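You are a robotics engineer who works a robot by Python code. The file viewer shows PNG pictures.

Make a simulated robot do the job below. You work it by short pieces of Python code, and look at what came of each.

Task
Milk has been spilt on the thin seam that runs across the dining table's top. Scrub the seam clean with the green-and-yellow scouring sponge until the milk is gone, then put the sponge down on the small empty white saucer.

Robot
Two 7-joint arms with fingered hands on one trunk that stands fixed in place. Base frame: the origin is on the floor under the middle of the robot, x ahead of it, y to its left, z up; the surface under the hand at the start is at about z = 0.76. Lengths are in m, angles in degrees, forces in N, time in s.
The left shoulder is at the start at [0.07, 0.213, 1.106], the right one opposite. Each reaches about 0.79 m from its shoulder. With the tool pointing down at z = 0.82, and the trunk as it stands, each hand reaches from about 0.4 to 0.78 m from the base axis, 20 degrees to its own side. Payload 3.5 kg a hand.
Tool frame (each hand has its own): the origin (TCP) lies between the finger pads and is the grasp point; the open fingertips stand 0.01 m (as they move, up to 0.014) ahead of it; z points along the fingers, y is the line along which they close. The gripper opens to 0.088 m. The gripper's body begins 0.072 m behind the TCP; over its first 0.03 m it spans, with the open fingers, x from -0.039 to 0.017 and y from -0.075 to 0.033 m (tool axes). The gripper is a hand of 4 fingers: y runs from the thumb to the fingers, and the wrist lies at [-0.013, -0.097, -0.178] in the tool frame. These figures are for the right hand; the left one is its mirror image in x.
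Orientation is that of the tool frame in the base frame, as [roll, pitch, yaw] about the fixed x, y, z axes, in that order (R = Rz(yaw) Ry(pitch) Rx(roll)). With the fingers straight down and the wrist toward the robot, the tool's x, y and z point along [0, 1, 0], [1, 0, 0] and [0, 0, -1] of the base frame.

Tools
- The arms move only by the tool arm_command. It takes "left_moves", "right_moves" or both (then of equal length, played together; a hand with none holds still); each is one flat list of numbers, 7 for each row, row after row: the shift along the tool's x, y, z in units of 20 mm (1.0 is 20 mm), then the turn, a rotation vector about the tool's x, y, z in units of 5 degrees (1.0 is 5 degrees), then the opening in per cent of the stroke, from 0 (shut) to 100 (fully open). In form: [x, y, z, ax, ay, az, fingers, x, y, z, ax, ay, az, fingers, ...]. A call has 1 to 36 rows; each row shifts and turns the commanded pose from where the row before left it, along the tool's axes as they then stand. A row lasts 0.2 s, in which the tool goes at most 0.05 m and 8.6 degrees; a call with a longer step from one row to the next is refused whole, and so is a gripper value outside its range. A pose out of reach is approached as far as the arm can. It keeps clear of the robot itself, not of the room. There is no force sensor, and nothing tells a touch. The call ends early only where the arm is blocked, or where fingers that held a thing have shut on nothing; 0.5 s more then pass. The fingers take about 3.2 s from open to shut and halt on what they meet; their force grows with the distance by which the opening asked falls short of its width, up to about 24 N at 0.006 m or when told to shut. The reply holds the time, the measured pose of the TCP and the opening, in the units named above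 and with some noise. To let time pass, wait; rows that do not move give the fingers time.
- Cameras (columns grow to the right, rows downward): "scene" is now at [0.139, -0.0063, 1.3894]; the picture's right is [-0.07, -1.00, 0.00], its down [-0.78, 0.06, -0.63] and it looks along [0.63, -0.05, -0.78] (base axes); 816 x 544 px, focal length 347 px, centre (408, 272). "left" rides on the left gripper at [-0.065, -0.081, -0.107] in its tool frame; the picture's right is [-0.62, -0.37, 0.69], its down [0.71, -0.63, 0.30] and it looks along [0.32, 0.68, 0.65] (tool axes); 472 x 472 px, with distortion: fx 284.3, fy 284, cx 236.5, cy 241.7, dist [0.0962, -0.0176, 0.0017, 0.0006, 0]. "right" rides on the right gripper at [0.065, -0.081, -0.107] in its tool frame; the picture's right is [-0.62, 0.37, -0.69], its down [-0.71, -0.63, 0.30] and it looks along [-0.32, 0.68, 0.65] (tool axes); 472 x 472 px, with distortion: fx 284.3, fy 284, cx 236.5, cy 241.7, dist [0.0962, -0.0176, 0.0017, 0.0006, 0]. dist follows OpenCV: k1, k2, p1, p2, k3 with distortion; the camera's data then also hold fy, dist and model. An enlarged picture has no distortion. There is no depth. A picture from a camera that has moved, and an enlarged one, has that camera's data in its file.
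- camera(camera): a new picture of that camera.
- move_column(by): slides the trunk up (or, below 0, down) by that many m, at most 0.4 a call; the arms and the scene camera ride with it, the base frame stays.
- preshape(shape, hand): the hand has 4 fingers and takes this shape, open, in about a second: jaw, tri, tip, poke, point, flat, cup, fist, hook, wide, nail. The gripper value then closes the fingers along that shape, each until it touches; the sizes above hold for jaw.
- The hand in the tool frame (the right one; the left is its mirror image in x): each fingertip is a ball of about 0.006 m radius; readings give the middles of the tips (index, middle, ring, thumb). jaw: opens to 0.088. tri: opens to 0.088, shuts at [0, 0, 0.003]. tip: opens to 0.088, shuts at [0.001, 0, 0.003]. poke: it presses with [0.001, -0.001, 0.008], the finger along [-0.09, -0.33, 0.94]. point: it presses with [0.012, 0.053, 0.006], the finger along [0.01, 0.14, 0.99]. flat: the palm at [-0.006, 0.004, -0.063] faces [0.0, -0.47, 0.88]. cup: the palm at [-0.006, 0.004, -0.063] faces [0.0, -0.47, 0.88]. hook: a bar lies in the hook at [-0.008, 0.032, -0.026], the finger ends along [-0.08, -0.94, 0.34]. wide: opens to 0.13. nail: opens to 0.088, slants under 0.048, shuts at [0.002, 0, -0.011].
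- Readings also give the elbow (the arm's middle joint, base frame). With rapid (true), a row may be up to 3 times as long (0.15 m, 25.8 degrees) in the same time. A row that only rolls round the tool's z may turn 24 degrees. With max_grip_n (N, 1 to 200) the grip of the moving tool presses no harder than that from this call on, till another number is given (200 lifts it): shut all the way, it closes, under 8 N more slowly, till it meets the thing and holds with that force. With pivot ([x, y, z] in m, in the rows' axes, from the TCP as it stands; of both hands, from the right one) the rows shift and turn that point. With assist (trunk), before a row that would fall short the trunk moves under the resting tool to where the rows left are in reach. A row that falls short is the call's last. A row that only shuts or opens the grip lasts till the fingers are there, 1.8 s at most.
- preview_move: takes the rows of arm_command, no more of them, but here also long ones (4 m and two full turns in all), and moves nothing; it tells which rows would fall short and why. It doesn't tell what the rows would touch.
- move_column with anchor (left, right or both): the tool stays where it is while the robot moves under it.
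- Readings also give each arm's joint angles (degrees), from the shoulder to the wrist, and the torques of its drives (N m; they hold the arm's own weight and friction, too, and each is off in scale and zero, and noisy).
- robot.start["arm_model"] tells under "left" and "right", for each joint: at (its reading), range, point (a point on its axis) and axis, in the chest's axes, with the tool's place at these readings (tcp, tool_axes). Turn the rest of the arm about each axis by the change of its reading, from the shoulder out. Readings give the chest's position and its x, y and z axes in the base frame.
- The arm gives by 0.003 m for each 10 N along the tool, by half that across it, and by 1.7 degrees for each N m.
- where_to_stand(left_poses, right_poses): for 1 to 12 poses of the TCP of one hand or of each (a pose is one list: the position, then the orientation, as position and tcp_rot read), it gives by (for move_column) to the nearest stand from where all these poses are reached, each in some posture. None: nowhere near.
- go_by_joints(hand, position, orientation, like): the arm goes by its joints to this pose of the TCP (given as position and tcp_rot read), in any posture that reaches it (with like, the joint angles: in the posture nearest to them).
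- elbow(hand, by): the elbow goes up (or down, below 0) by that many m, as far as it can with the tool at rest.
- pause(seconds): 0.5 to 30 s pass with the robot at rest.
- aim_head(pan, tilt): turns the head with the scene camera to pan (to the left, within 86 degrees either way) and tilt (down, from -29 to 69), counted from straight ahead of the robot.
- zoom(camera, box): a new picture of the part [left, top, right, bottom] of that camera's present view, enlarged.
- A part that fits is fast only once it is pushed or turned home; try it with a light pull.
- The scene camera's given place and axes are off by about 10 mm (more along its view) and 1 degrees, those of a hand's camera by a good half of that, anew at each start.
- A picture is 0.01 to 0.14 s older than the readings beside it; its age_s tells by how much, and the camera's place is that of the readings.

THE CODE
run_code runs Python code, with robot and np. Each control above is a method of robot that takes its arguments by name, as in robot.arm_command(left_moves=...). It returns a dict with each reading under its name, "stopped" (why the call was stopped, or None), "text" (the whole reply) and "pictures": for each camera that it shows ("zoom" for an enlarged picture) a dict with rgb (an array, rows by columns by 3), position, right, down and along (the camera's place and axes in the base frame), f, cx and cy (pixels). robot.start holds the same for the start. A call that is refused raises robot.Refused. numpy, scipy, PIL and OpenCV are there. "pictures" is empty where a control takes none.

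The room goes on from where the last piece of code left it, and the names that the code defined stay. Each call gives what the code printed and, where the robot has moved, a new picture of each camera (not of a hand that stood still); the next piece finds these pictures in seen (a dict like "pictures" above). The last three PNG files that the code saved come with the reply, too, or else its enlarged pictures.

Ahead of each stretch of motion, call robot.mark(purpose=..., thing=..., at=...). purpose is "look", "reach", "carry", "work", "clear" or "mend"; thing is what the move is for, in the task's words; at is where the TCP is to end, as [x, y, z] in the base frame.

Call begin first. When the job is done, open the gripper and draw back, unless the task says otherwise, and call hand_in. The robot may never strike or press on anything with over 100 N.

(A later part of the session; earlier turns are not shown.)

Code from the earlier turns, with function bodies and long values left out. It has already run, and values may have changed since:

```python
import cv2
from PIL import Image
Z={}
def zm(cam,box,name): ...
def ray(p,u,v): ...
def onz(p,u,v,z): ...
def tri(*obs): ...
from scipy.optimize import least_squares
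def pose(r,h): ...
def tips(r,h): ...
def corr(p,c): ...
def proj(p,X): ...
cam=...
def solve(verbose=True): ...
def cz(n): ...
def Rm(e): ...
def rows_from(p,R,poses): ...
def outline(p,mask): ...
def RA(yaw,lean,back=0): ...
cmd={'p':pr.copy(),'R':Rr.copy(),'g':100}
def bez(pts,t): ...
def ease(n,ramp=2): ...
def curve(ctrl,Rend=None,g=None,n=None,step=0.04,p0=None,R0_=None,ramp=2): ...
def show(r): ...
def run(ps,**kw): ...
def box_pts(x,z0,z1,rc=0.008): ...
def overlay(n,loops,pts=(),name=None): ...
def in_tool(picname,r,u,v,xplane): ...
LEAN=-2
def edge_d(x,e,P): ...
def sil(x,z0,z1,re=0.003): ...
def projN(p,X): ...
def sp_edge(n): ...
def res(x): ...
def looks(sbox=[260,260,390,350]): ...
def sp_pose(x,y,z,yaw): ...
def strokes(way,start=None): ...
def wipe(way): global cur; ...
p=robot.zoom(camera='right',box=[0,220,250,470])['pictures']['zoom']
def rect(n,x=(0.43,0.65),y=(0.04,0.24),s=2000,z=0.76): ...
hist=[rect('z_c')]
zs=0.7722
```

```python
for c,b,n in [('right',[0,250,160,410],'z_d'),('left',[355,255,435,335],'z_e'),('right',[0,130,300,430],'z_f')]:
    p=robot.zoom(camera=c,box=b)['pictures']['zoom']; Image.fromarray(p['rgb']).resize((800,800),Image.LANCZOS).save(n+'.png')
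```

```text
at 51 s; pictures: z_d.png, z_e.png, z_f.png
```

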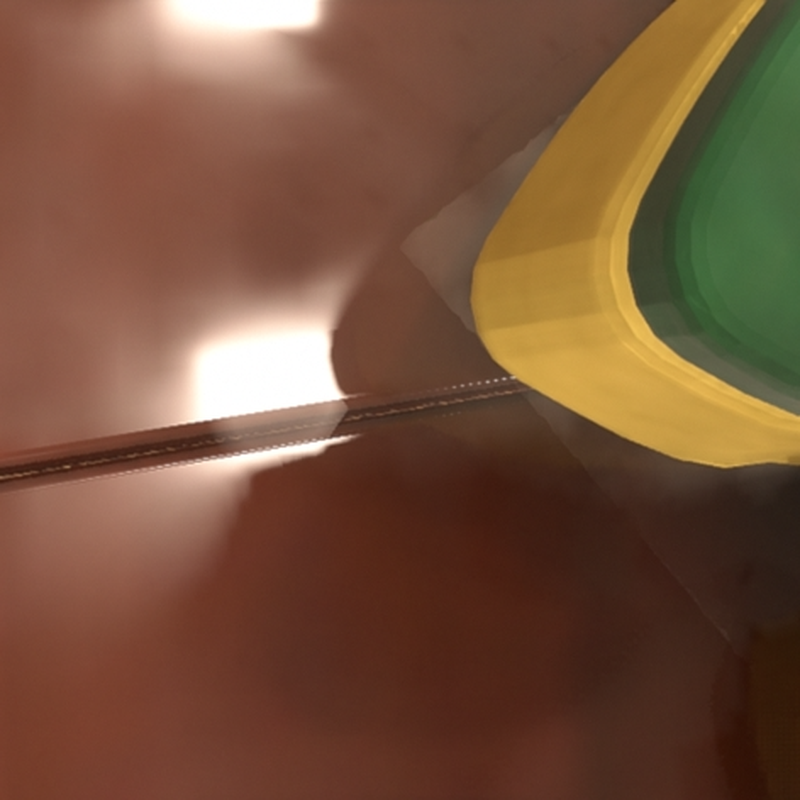

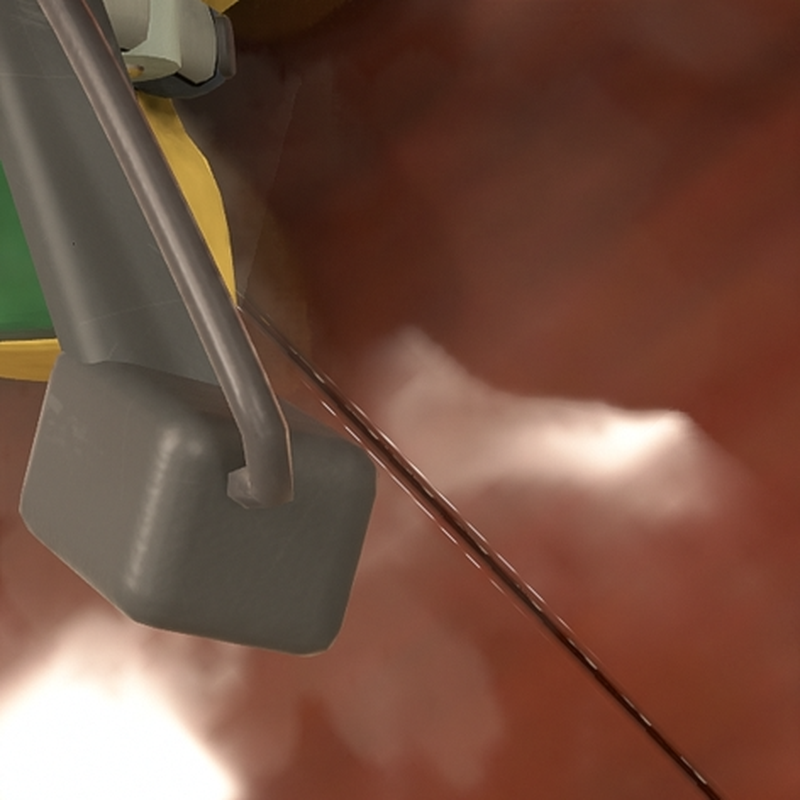

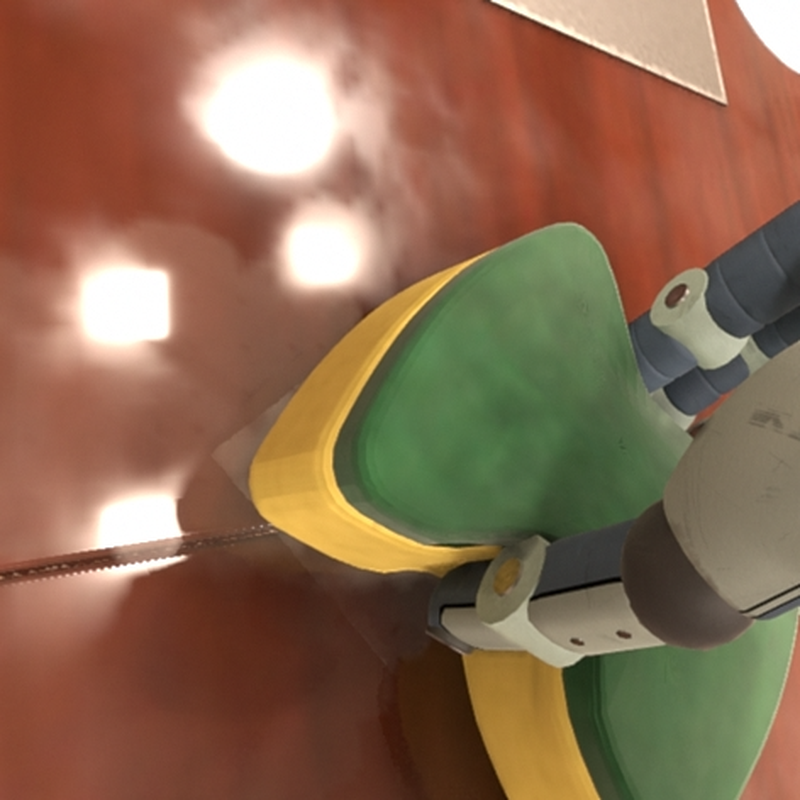

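```python
r=wipe([(0.485,0.150,zs,45,6),(0.565,0.160,zs,45,6),(0.485,0.158,zs,45,6),(0.57,0.148,zs,45,6),(0.48,0.139,zs,45,6),(0.59,0.132,zs,45,6)])
looks([250,240,400,350]); hist.append(rect('z_c')); Image.fromarray(np.hstack(hist[-3:])).save('cmp.png')
p=robot.zoom(camera='right',box=[0,130,300,430])['pictures']['zoom']; Image.fromarray(p['rgb']).resize((800,800),Image.LANCZOS).save('z_f.png')
```

```text
every row is in reach
t 58.7 stop None p [0.5982 0.1476 0.772 ] err mm [-2.4 -0.7 -0.2] rot err [-0.07  0.07  0.1 ] open 0.027
  tips [[0.0036, 0.0016, 0.0031], [-0.0086, 0.0009, 0.0024], [-0.0241, 0.0011, 0.0008], [0.0029, -0.0408, 0.0023]] 
  q [90.8, -18.7, 46.5, 42.0, 24.8, -10.4, -53.7] tq [13.27, 1.23, 2.53, -2.79, -0.49, 0.47, 0.18] chest [0.0024, 0.0011, 1.1048]
[[0.5969 0.1512 0.7688]
 [0.605  0.1421 0.7699]
 [0.6161 0.1314 0.772 ]
 [0.5674 0.1207 0.7697]]
at 59 s; pictures: scene, z_c.png, cmp.png, z_f.png
```

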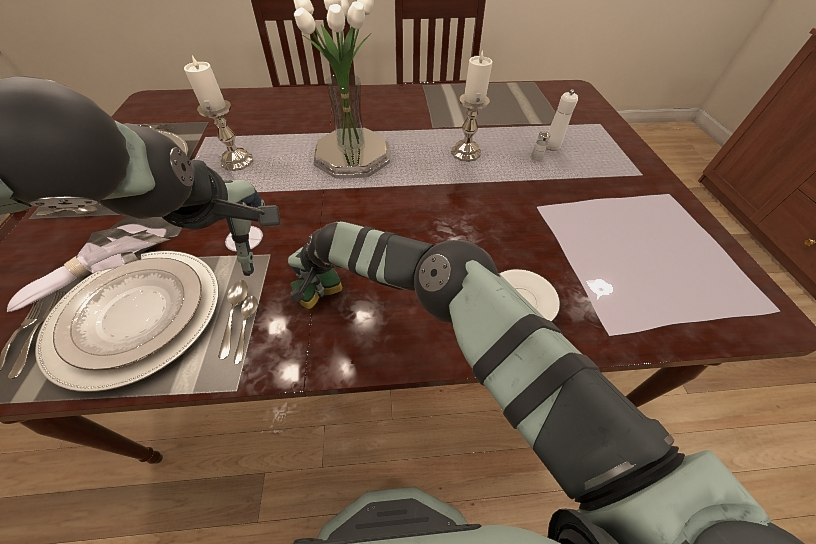

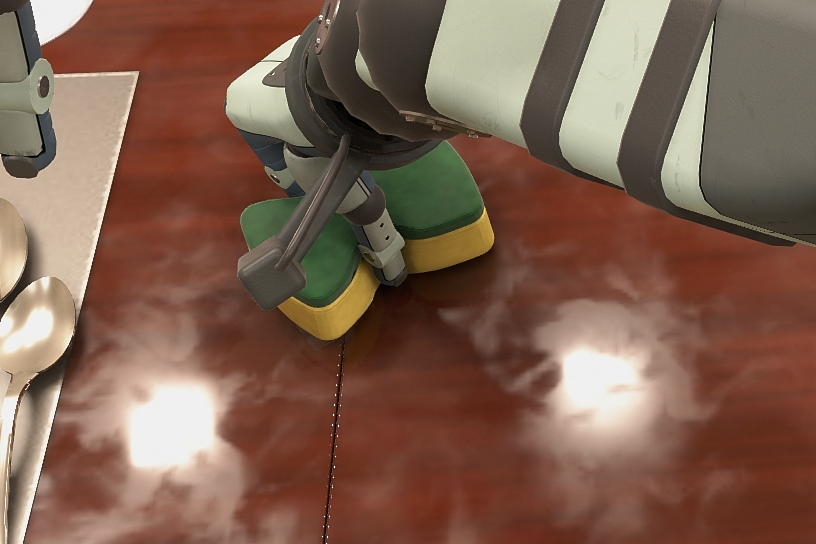

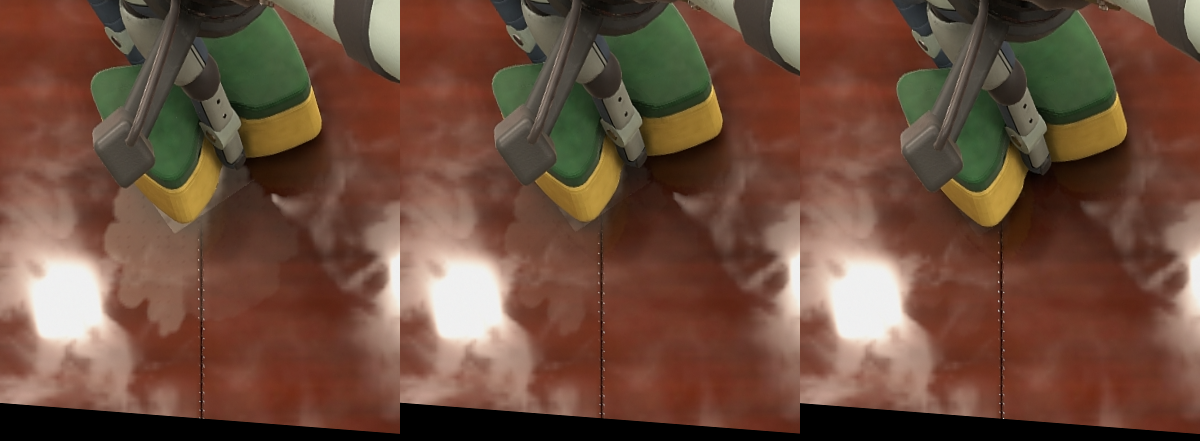

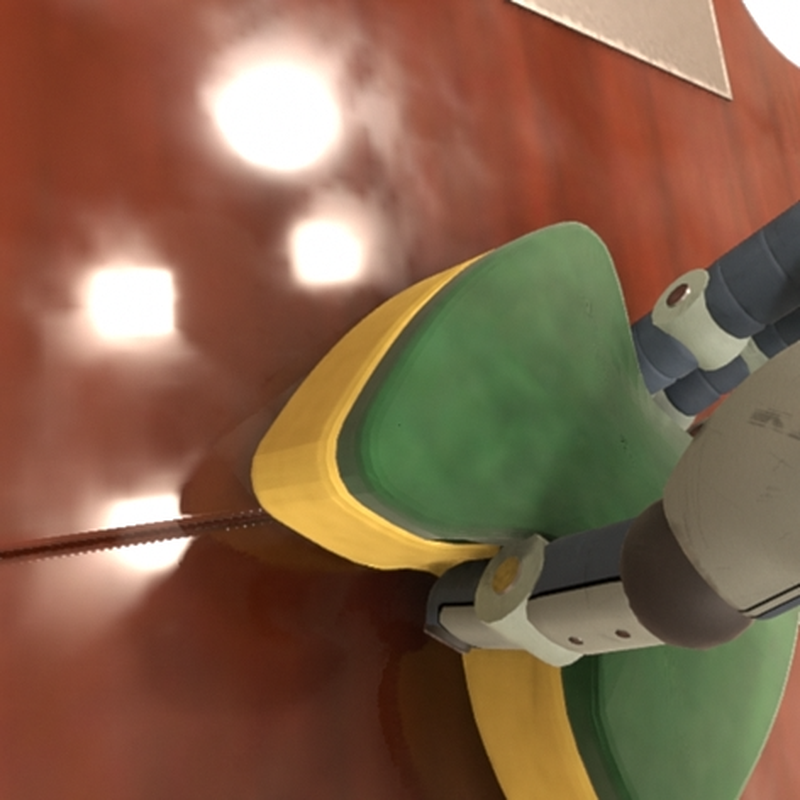

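```python
sau=np.array([0.5225,-0.3147,0]); Rs=RA(15,LEAN)
tp=sau-Rs@[-0.004,-0.011,0]; tp[2]=0.812
p0=cmd['p']
ps=curve([[p0[0]-0.01,p0[1]-0.005,0.86],[0.55,-0.08,0.84],[tp[0],tp[1]+0.01,0.86],tp],Rs,step=0.036)
t=robot.preview_move(right_moves=rows_from(cmd['p'],cmd['R'],ps))['text']; print(t,len(ps))
if 'every row' in t:
    robot.mark(purpose='carry',thing='green-and-yellow scouring sponge to the small white saucer',at=[float(tp[0]),float(tp[1]),0.786])
    r=run(ps); r8=r
    zm('left',[300,200,472,380],'z_chk');cam['z_chk']=1
    zm('scene',[240,240,400,380],'z_c')
    zm('right',[20,150,340,470],'z_s8');cam['z_s8']=2
```

```text
every row is in reach
right fingertips at the last pose, as now bent (base frame): [[0.533, -0.305, 0.806], [0.536, -0.318, 0.807], [0.539, -0.332, 0.809], [0.492, -0.317, 0.807]] 16
t 63.1 stop None p [ 0.5324 -0.3111  0.8097] err mm [ 0.3 -3.1 -2.3] rot err [-0.02 -0.32 -0.09] open 0.0275
  tips [[0.0036, 0.0016, 0.0031], [-0.0087, 0.0024, 0.0039], [-0.0241, 0.0011, 0.0008], [0.0029, -0.0408, 0.0023]] 
  q [118.9, 56.3, 33.2, 104.0, 23.1, 11.1, -64.4] tq [9.5, -4.07, 6.43, -0.7, -0.82, 0.14, 0.31] chest [0.0035, -0.0011, 1.1053]
z_chk (472, 472, 3) {'position': array([0.385 , 0.0851, 1.1542]), 'right': array([-0.3696, -0.619 , -0.6929]), 'down': array([-0.6304,  0.7149, -0.3024]), 'along': array([ 0.6826,  0.3251, -0.6545]), 'f': 761.6, 'cx': -145.9, 'cy': 111.0, 'age_s': 0.078}
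z_c (544, 816, 3) {'position': array([ 0.1393, -0.0074,  1.3888]), 'right': array([-0.075 , -0.9972, -0.0005]), 'down': array([-0.777 ,  0.0588, -0.6268]), 'along': array([ 0.625 , -0.0467, -0.7792]), 'f': 1348.2, 'cx': 749.9, 'cy': 124.3, 'age_s': 0.089}
z_s8 (472, 472, 3) {'position': array([ 0.4353, -0.2645,  0.9131]), 'right': array([ 0.5072, -0.4793,  0.7162]), 'down': array([-0.4192, -0.8634, -0.2809]), 'along': array([ 0.753 , -0.1578, -0.6389]), 'f': 435.8, 'cx': 316.2, 'cy': 139.7, 'age_s': 0.076}
at 63 s; pictures: scene, right, z_chk.png, z_c.png, z_s8.png
```

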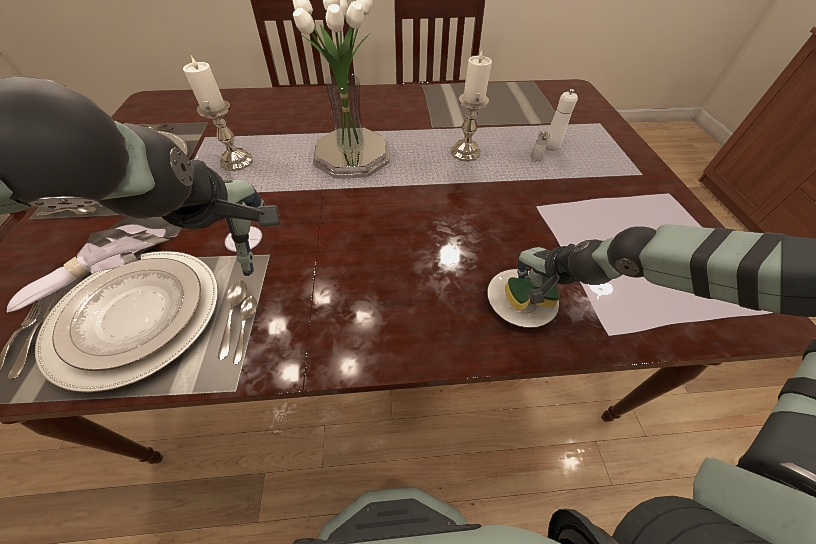

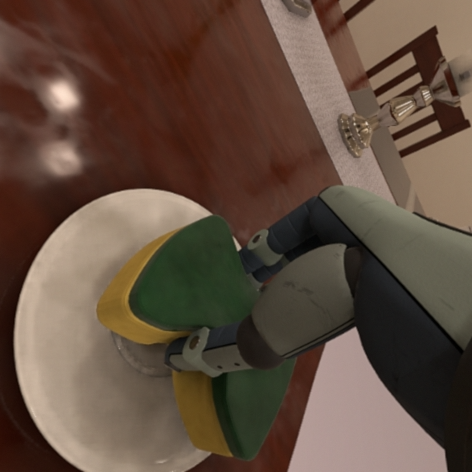

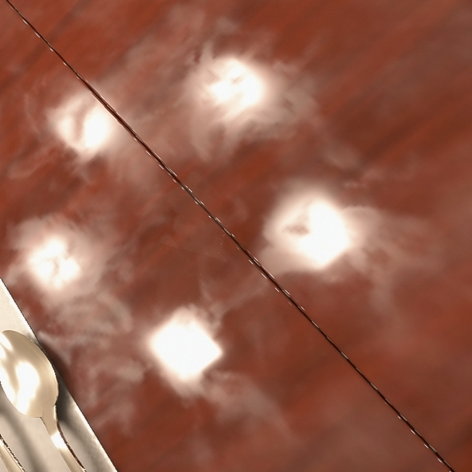

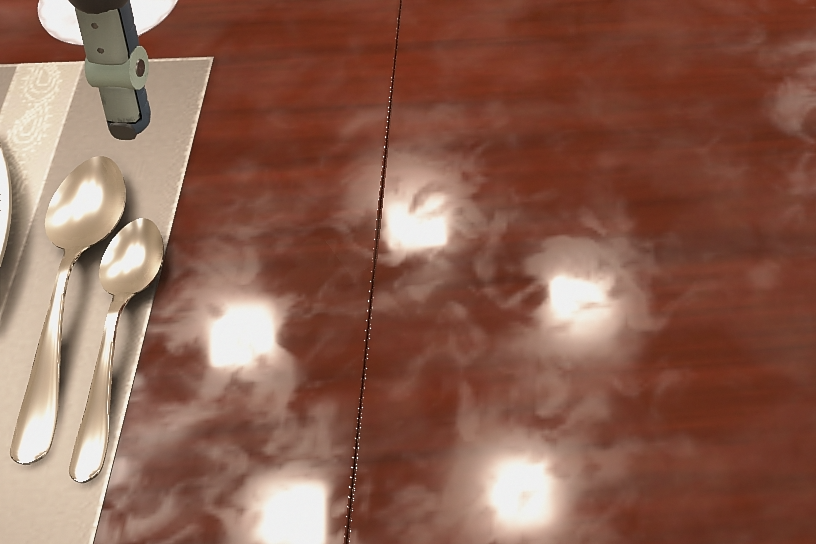

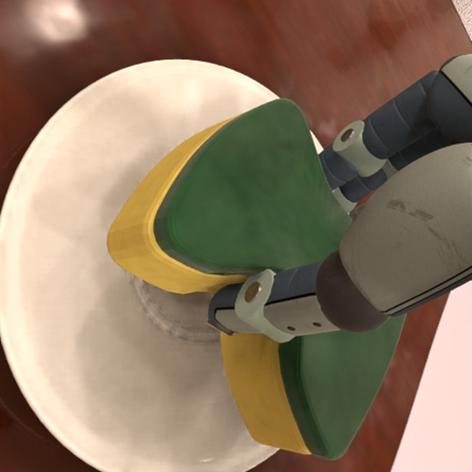

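```python
a,b=rect('z_chk'),rect('z_c'); Image.fromarray(np.hstack([a,b,np.minimum(a,b)])).save('cmp.png')
rim=[(170,60),(240,74),(100,77),(40,131),(0,220),(0,318),(36,410),(100,467),(270,457)]
for z in (0.772,0.776,0.78,0.784):
    W=np.array([onz(cz('z_s8'),u,v,z) for u,v in rim])[:,:2]
    s=least_squares(lambda x:np.linalg.norm(W-x[:2],axis=1)-x[2],[.52,-.31,.07]); print(z,s.x,abs(s.fun).max())
for n,ring in [('z_s8',[(129,278),(143,315),(175,338),(213,343)]),('z_saur',[(162,228),(232,152),(314,232),(243,309)])]:
  for z in (0.762,0.766,0.77):
    W=np.array([onz(cz(n),u,v,z) for u,v in ring])[:,:2]
    s=least_squares(lambda x:np.linalg.norm(W-x[:2],axis=1)-x[2],[.52,-.31,.03]); print(n,z,s.x)
```

```text
0.772 [ 0.5286 -0.3168  0.0779] 0.0007868421127044806
0.776 [ 0.526  -0.3154  0.0758] 0.0007652866737001135
0.78 [ 0.5233 -0.3141  0.0737] 0.0007437297438699086
0.784 [ 0.5207 -0.3127  0.0715] 0.0007221752748047122
z_s8 0.762 [ 0.5238 -0.3166  0.0338]
z_s8 0.766 [ 0.5215 -0.3153  0.0329]
z_s8 0.77 [ 0.5191 -0.3141  0.032 ]
z_saur 0.762 [ 0.5249 -0.3161  0.0345]
z_saur 0.766 [ 0.523  -0.3151  0.0341]
z_saur 0.77 [ 0.5212 -0.3142  0.0336]
at 63 s; pictures: cmp.png
```

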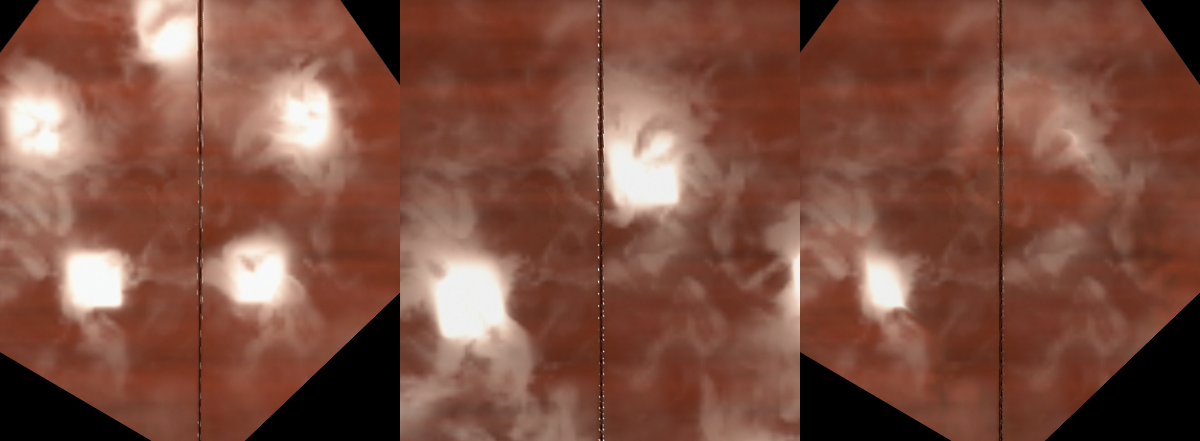

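```python
sau=np.array([0.5232,-0.3143,0]); tp=sau-Rs@[-0.004,-0.010,0]; tp[1]+=0.001; tp[2]=0.788
robot.mark(purpose='carry',thing='green-and-yellow scouring sponge to the small white saucer',at=[float(v) for v in tp])
r=run(curve([tp],n=4,ramp=1))
robot.mark(purpose='clear',thing='green-and-yellow scouring sponge',at=[float(v) for v in tp])
r=run([(tp,Rs,64)]); print(tips(r,'right'))
zm('right',[20,150,340,470],'z_s9');cam['z_s9']=2
zm('scene',[465,235,605,345],'z_c')
```

```text
t 64.3 stop None p [ 0.5323 -0.3092  0.7851] err mm [ 0.5 -2.3 -2.9] rot err [-0.04 -0.22  0.01] open 0.0275
  tips [[0.0036, 0.0016, 0.0031], [-0.0087, 0.0024, 0.0039], [-0.0241, 0.0011, 0.0008], [0.0029, -0.0408, 0.0023]] 
  q [114.6, 54.8, 32.9, 102.4, 19.3, 12.6, -65.0] tq [9.85, -2.92, 6.0, -0.57, -0.81, 0.11, 0.35] chest [0.0035, -0.001, 1.1053]
t 69.5 stop None p [ 0.5324 -0.3093  0.7853] err mm [ 0.6 -2.4 -2.7] rot err [-0.02 -0.32 -0.09] open 0.0783
  tips [[0.005, 0.0468, 0.0022], [-0.0087, 0.0465, 0.0028], [-0.0238, 0.048, 0.0008], [-0.0003, -0.0488, 0.0013]] 
  q [114.6, 54.9, 32.9, 102.5, 19.3, 12.6, -65.0] tq [10.07, -3.08, 6.1, -0.38, -0.86, 0.07, 0.24] chest [0.0034, -0.0011, 1.1053]
[[ 0.5764 -0.2925  0.7832]
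 [ 0.5796 -0.3058  0.7831]
 [ 0.5849 -0.32    0.7856]
 [ 0.4853 -0.3222  0.7838]]
z_s9 (472, 472, 3) {'position': array([ 0.4344, -0.2623,  0.8894]), 'right': array([ 0.5082, -0.479 ,  0.7158]), 'down': array([-0.4185, -0.8637, -0.2809]), 'along': array([ 0.7527, -0.1567, -0.6393]), 'f': 435.8, 'cx': 316.2, 'cy': 139.7, 'age_s': 0.077}
z_c (544, 816, 3) {'position': array([ 0.1392, -0.0074,  1.3888]), 'right': array([-0.075 , -0.9972, -0.0005]), 'down': array([-0.777 ,  0.0587, -0.6268]), 'along': array([ 0.6251, -0.0466, -0.7792]), 'f': 1715.8, 'cx': -220.1, 'cy': 183.0, 'age_s': 0.089}
at 70 s; pictures: scene, right, z_s9.png, z_c.png
```

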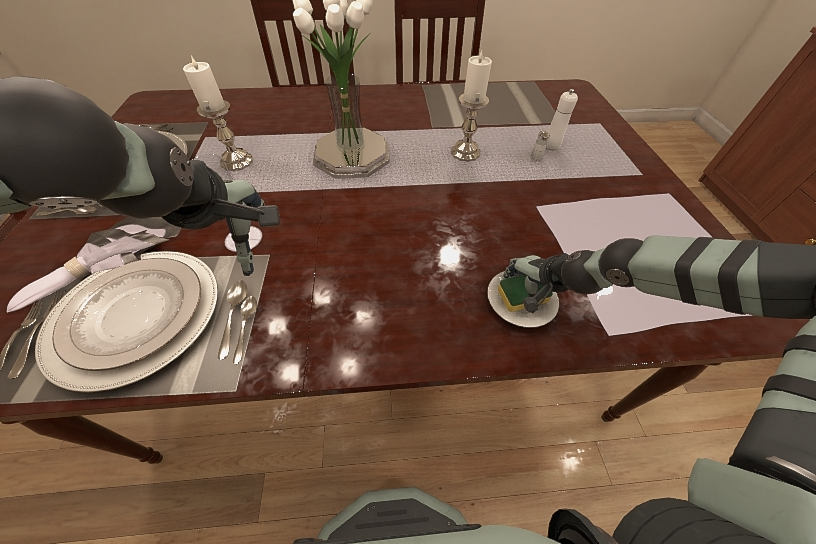

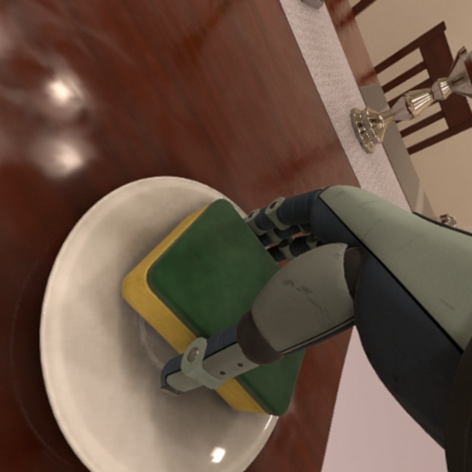

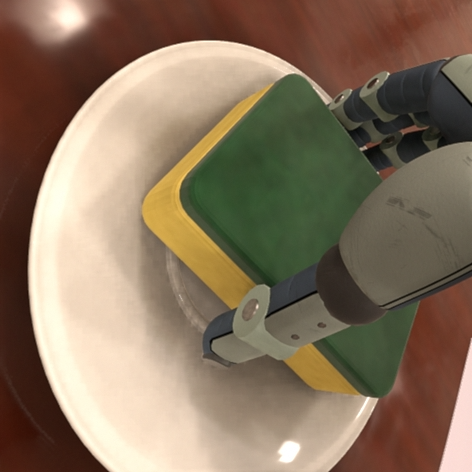

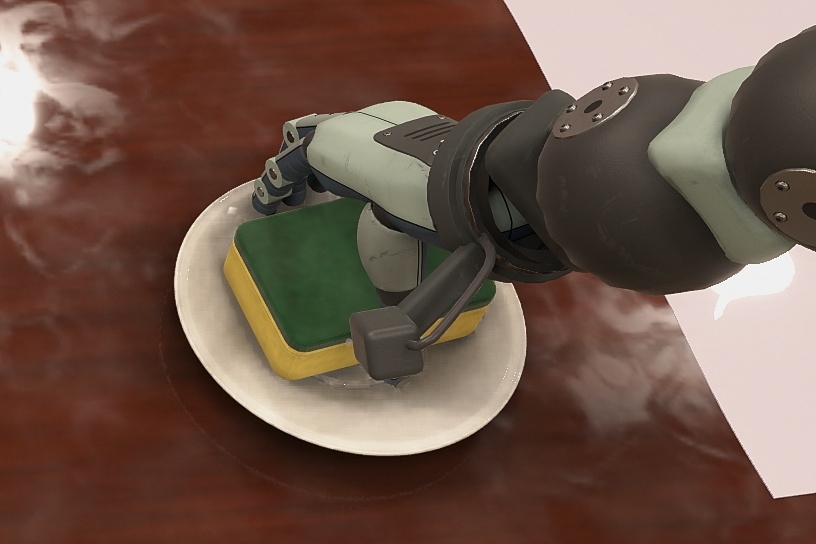

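```python
end=[0.48,-0.32,0.95]
robot.mark(purpose='clear',thing='green-and-yellow scouring sponge',at=end)
ps=curve([[tp[0],tp[1],0.85],[tp[0],tp[1],0.91],end],n=8,ramp=2)
ps=[(p,R,g) for (p,R,_),g in zip(ps,[68,72,78,84,90,95,100,100])]
r=run(ps)
zm('right',[30,180,250,400],'z_s9')
zm('scene',[465,235,605,345],'z_c')
zm('scene',[150,130,600,430],'z_all')
```

```text
t 71.6 stop None p [ 0.4805 -0.3224  0.9479] err mm [ 0.5 -2.4 -2.1] rot err [ 0.08 -0.29  0.21] open 0.1268
  tips [[0.0056, 0.0679, -0.0102], [-0.0092, 0.0687, -0.0099], [-0.0227, 0.0703, -0.0132], [-0.0015, -0.0698, -0.0123]] 
  q [150.5, 67.6, 33.6, 117.9, 50.3, 1.8, -60.1] tq [6.43, -7.98, 6.86, -1.61, -0.82, 0.08, 0.25] chest [0.003, -0.0012, 1.1056]
z_s9 (472, 472, 3) {'position': array([ 0.3835, -0.2757,  1.0513]), 'right': array([ 0.5074, -0.4787,  0.7164]), 'down': array([-0.4193, -0.8636, -0.28  ]), 'along': array([ 0.7528, -0.1583, -0.639 ]), 'f': 622.9, 'cx': 437.9, 'cy': 134.7, 'age_s': 0.093}
z_c (544, 816, 3) {'position': array([ 0.1387, -0.0076,  1.3892]), 'right': array([-0.075 , -0.9972, -0.0006]), 'down': array([-0.7767,  0.0588, -0.6271]), 'along': array([ 0.6254, -0.0465, -0.7789]), 'f': 1715.8, 'cx': -220.1, 'cy': 183.0, 'age_s': 0.106}
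z_all (544, 816, 3) {'position': array([ 0.1387, -0.0076,  1.3892]), 'right': array([-0.075 , -0.9972, -0.0006]), 'down': array([-0.7767,  0.0588, -0.6271]), 'along': array([ 0.6254, -0.0465, -0.7789]), 'f': 629.1, 'cx': 467.8, 'cy': 257.5, 'age_s': 0.106}
at 72 s; pictures: scene, right, z_s9.png, z_c.png, z_all.png
```

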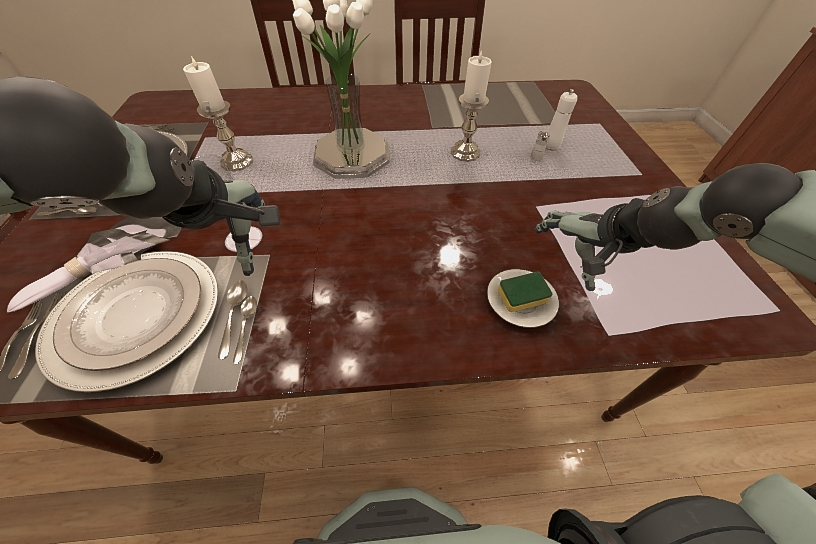

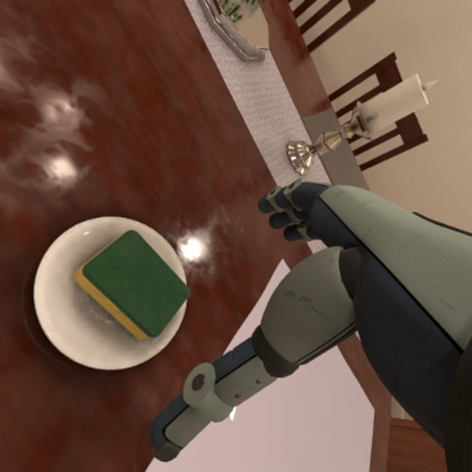

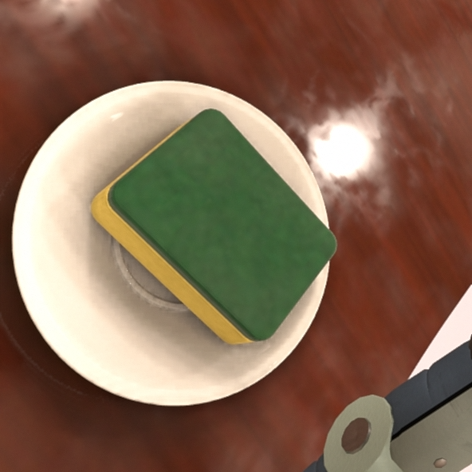

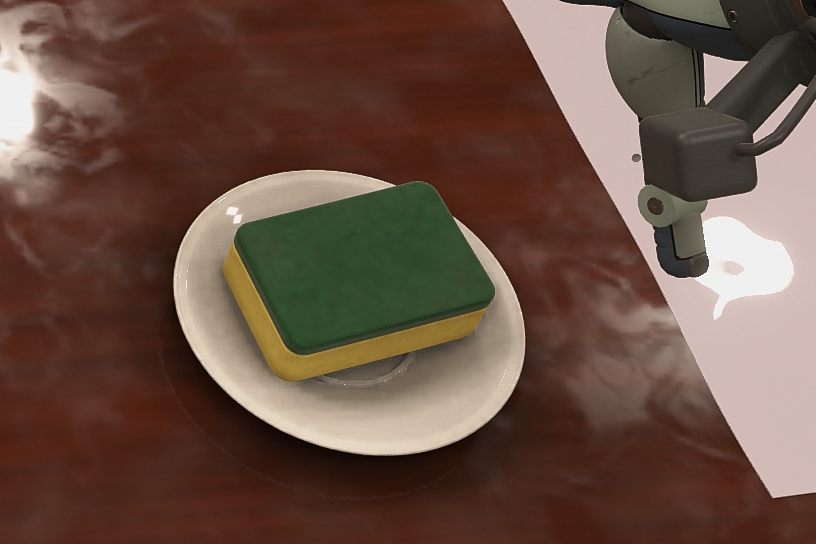

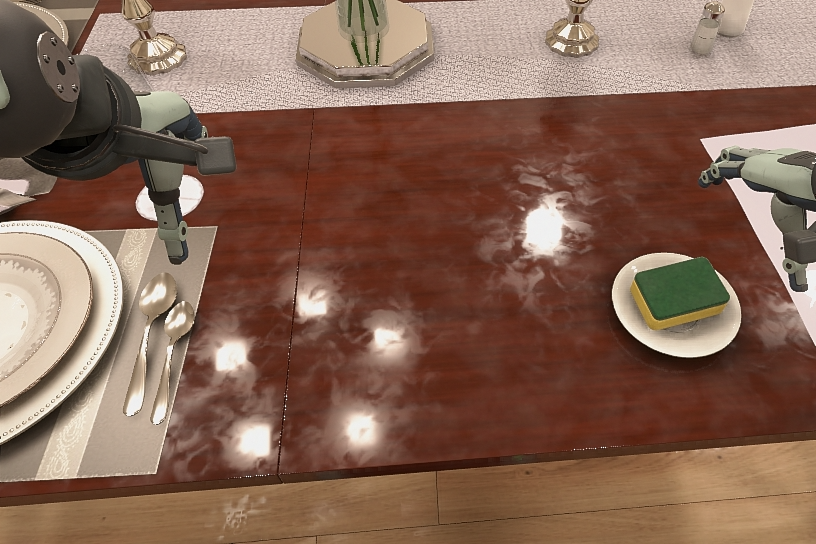

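Request:
hand_in()

```text
Handed in.
```

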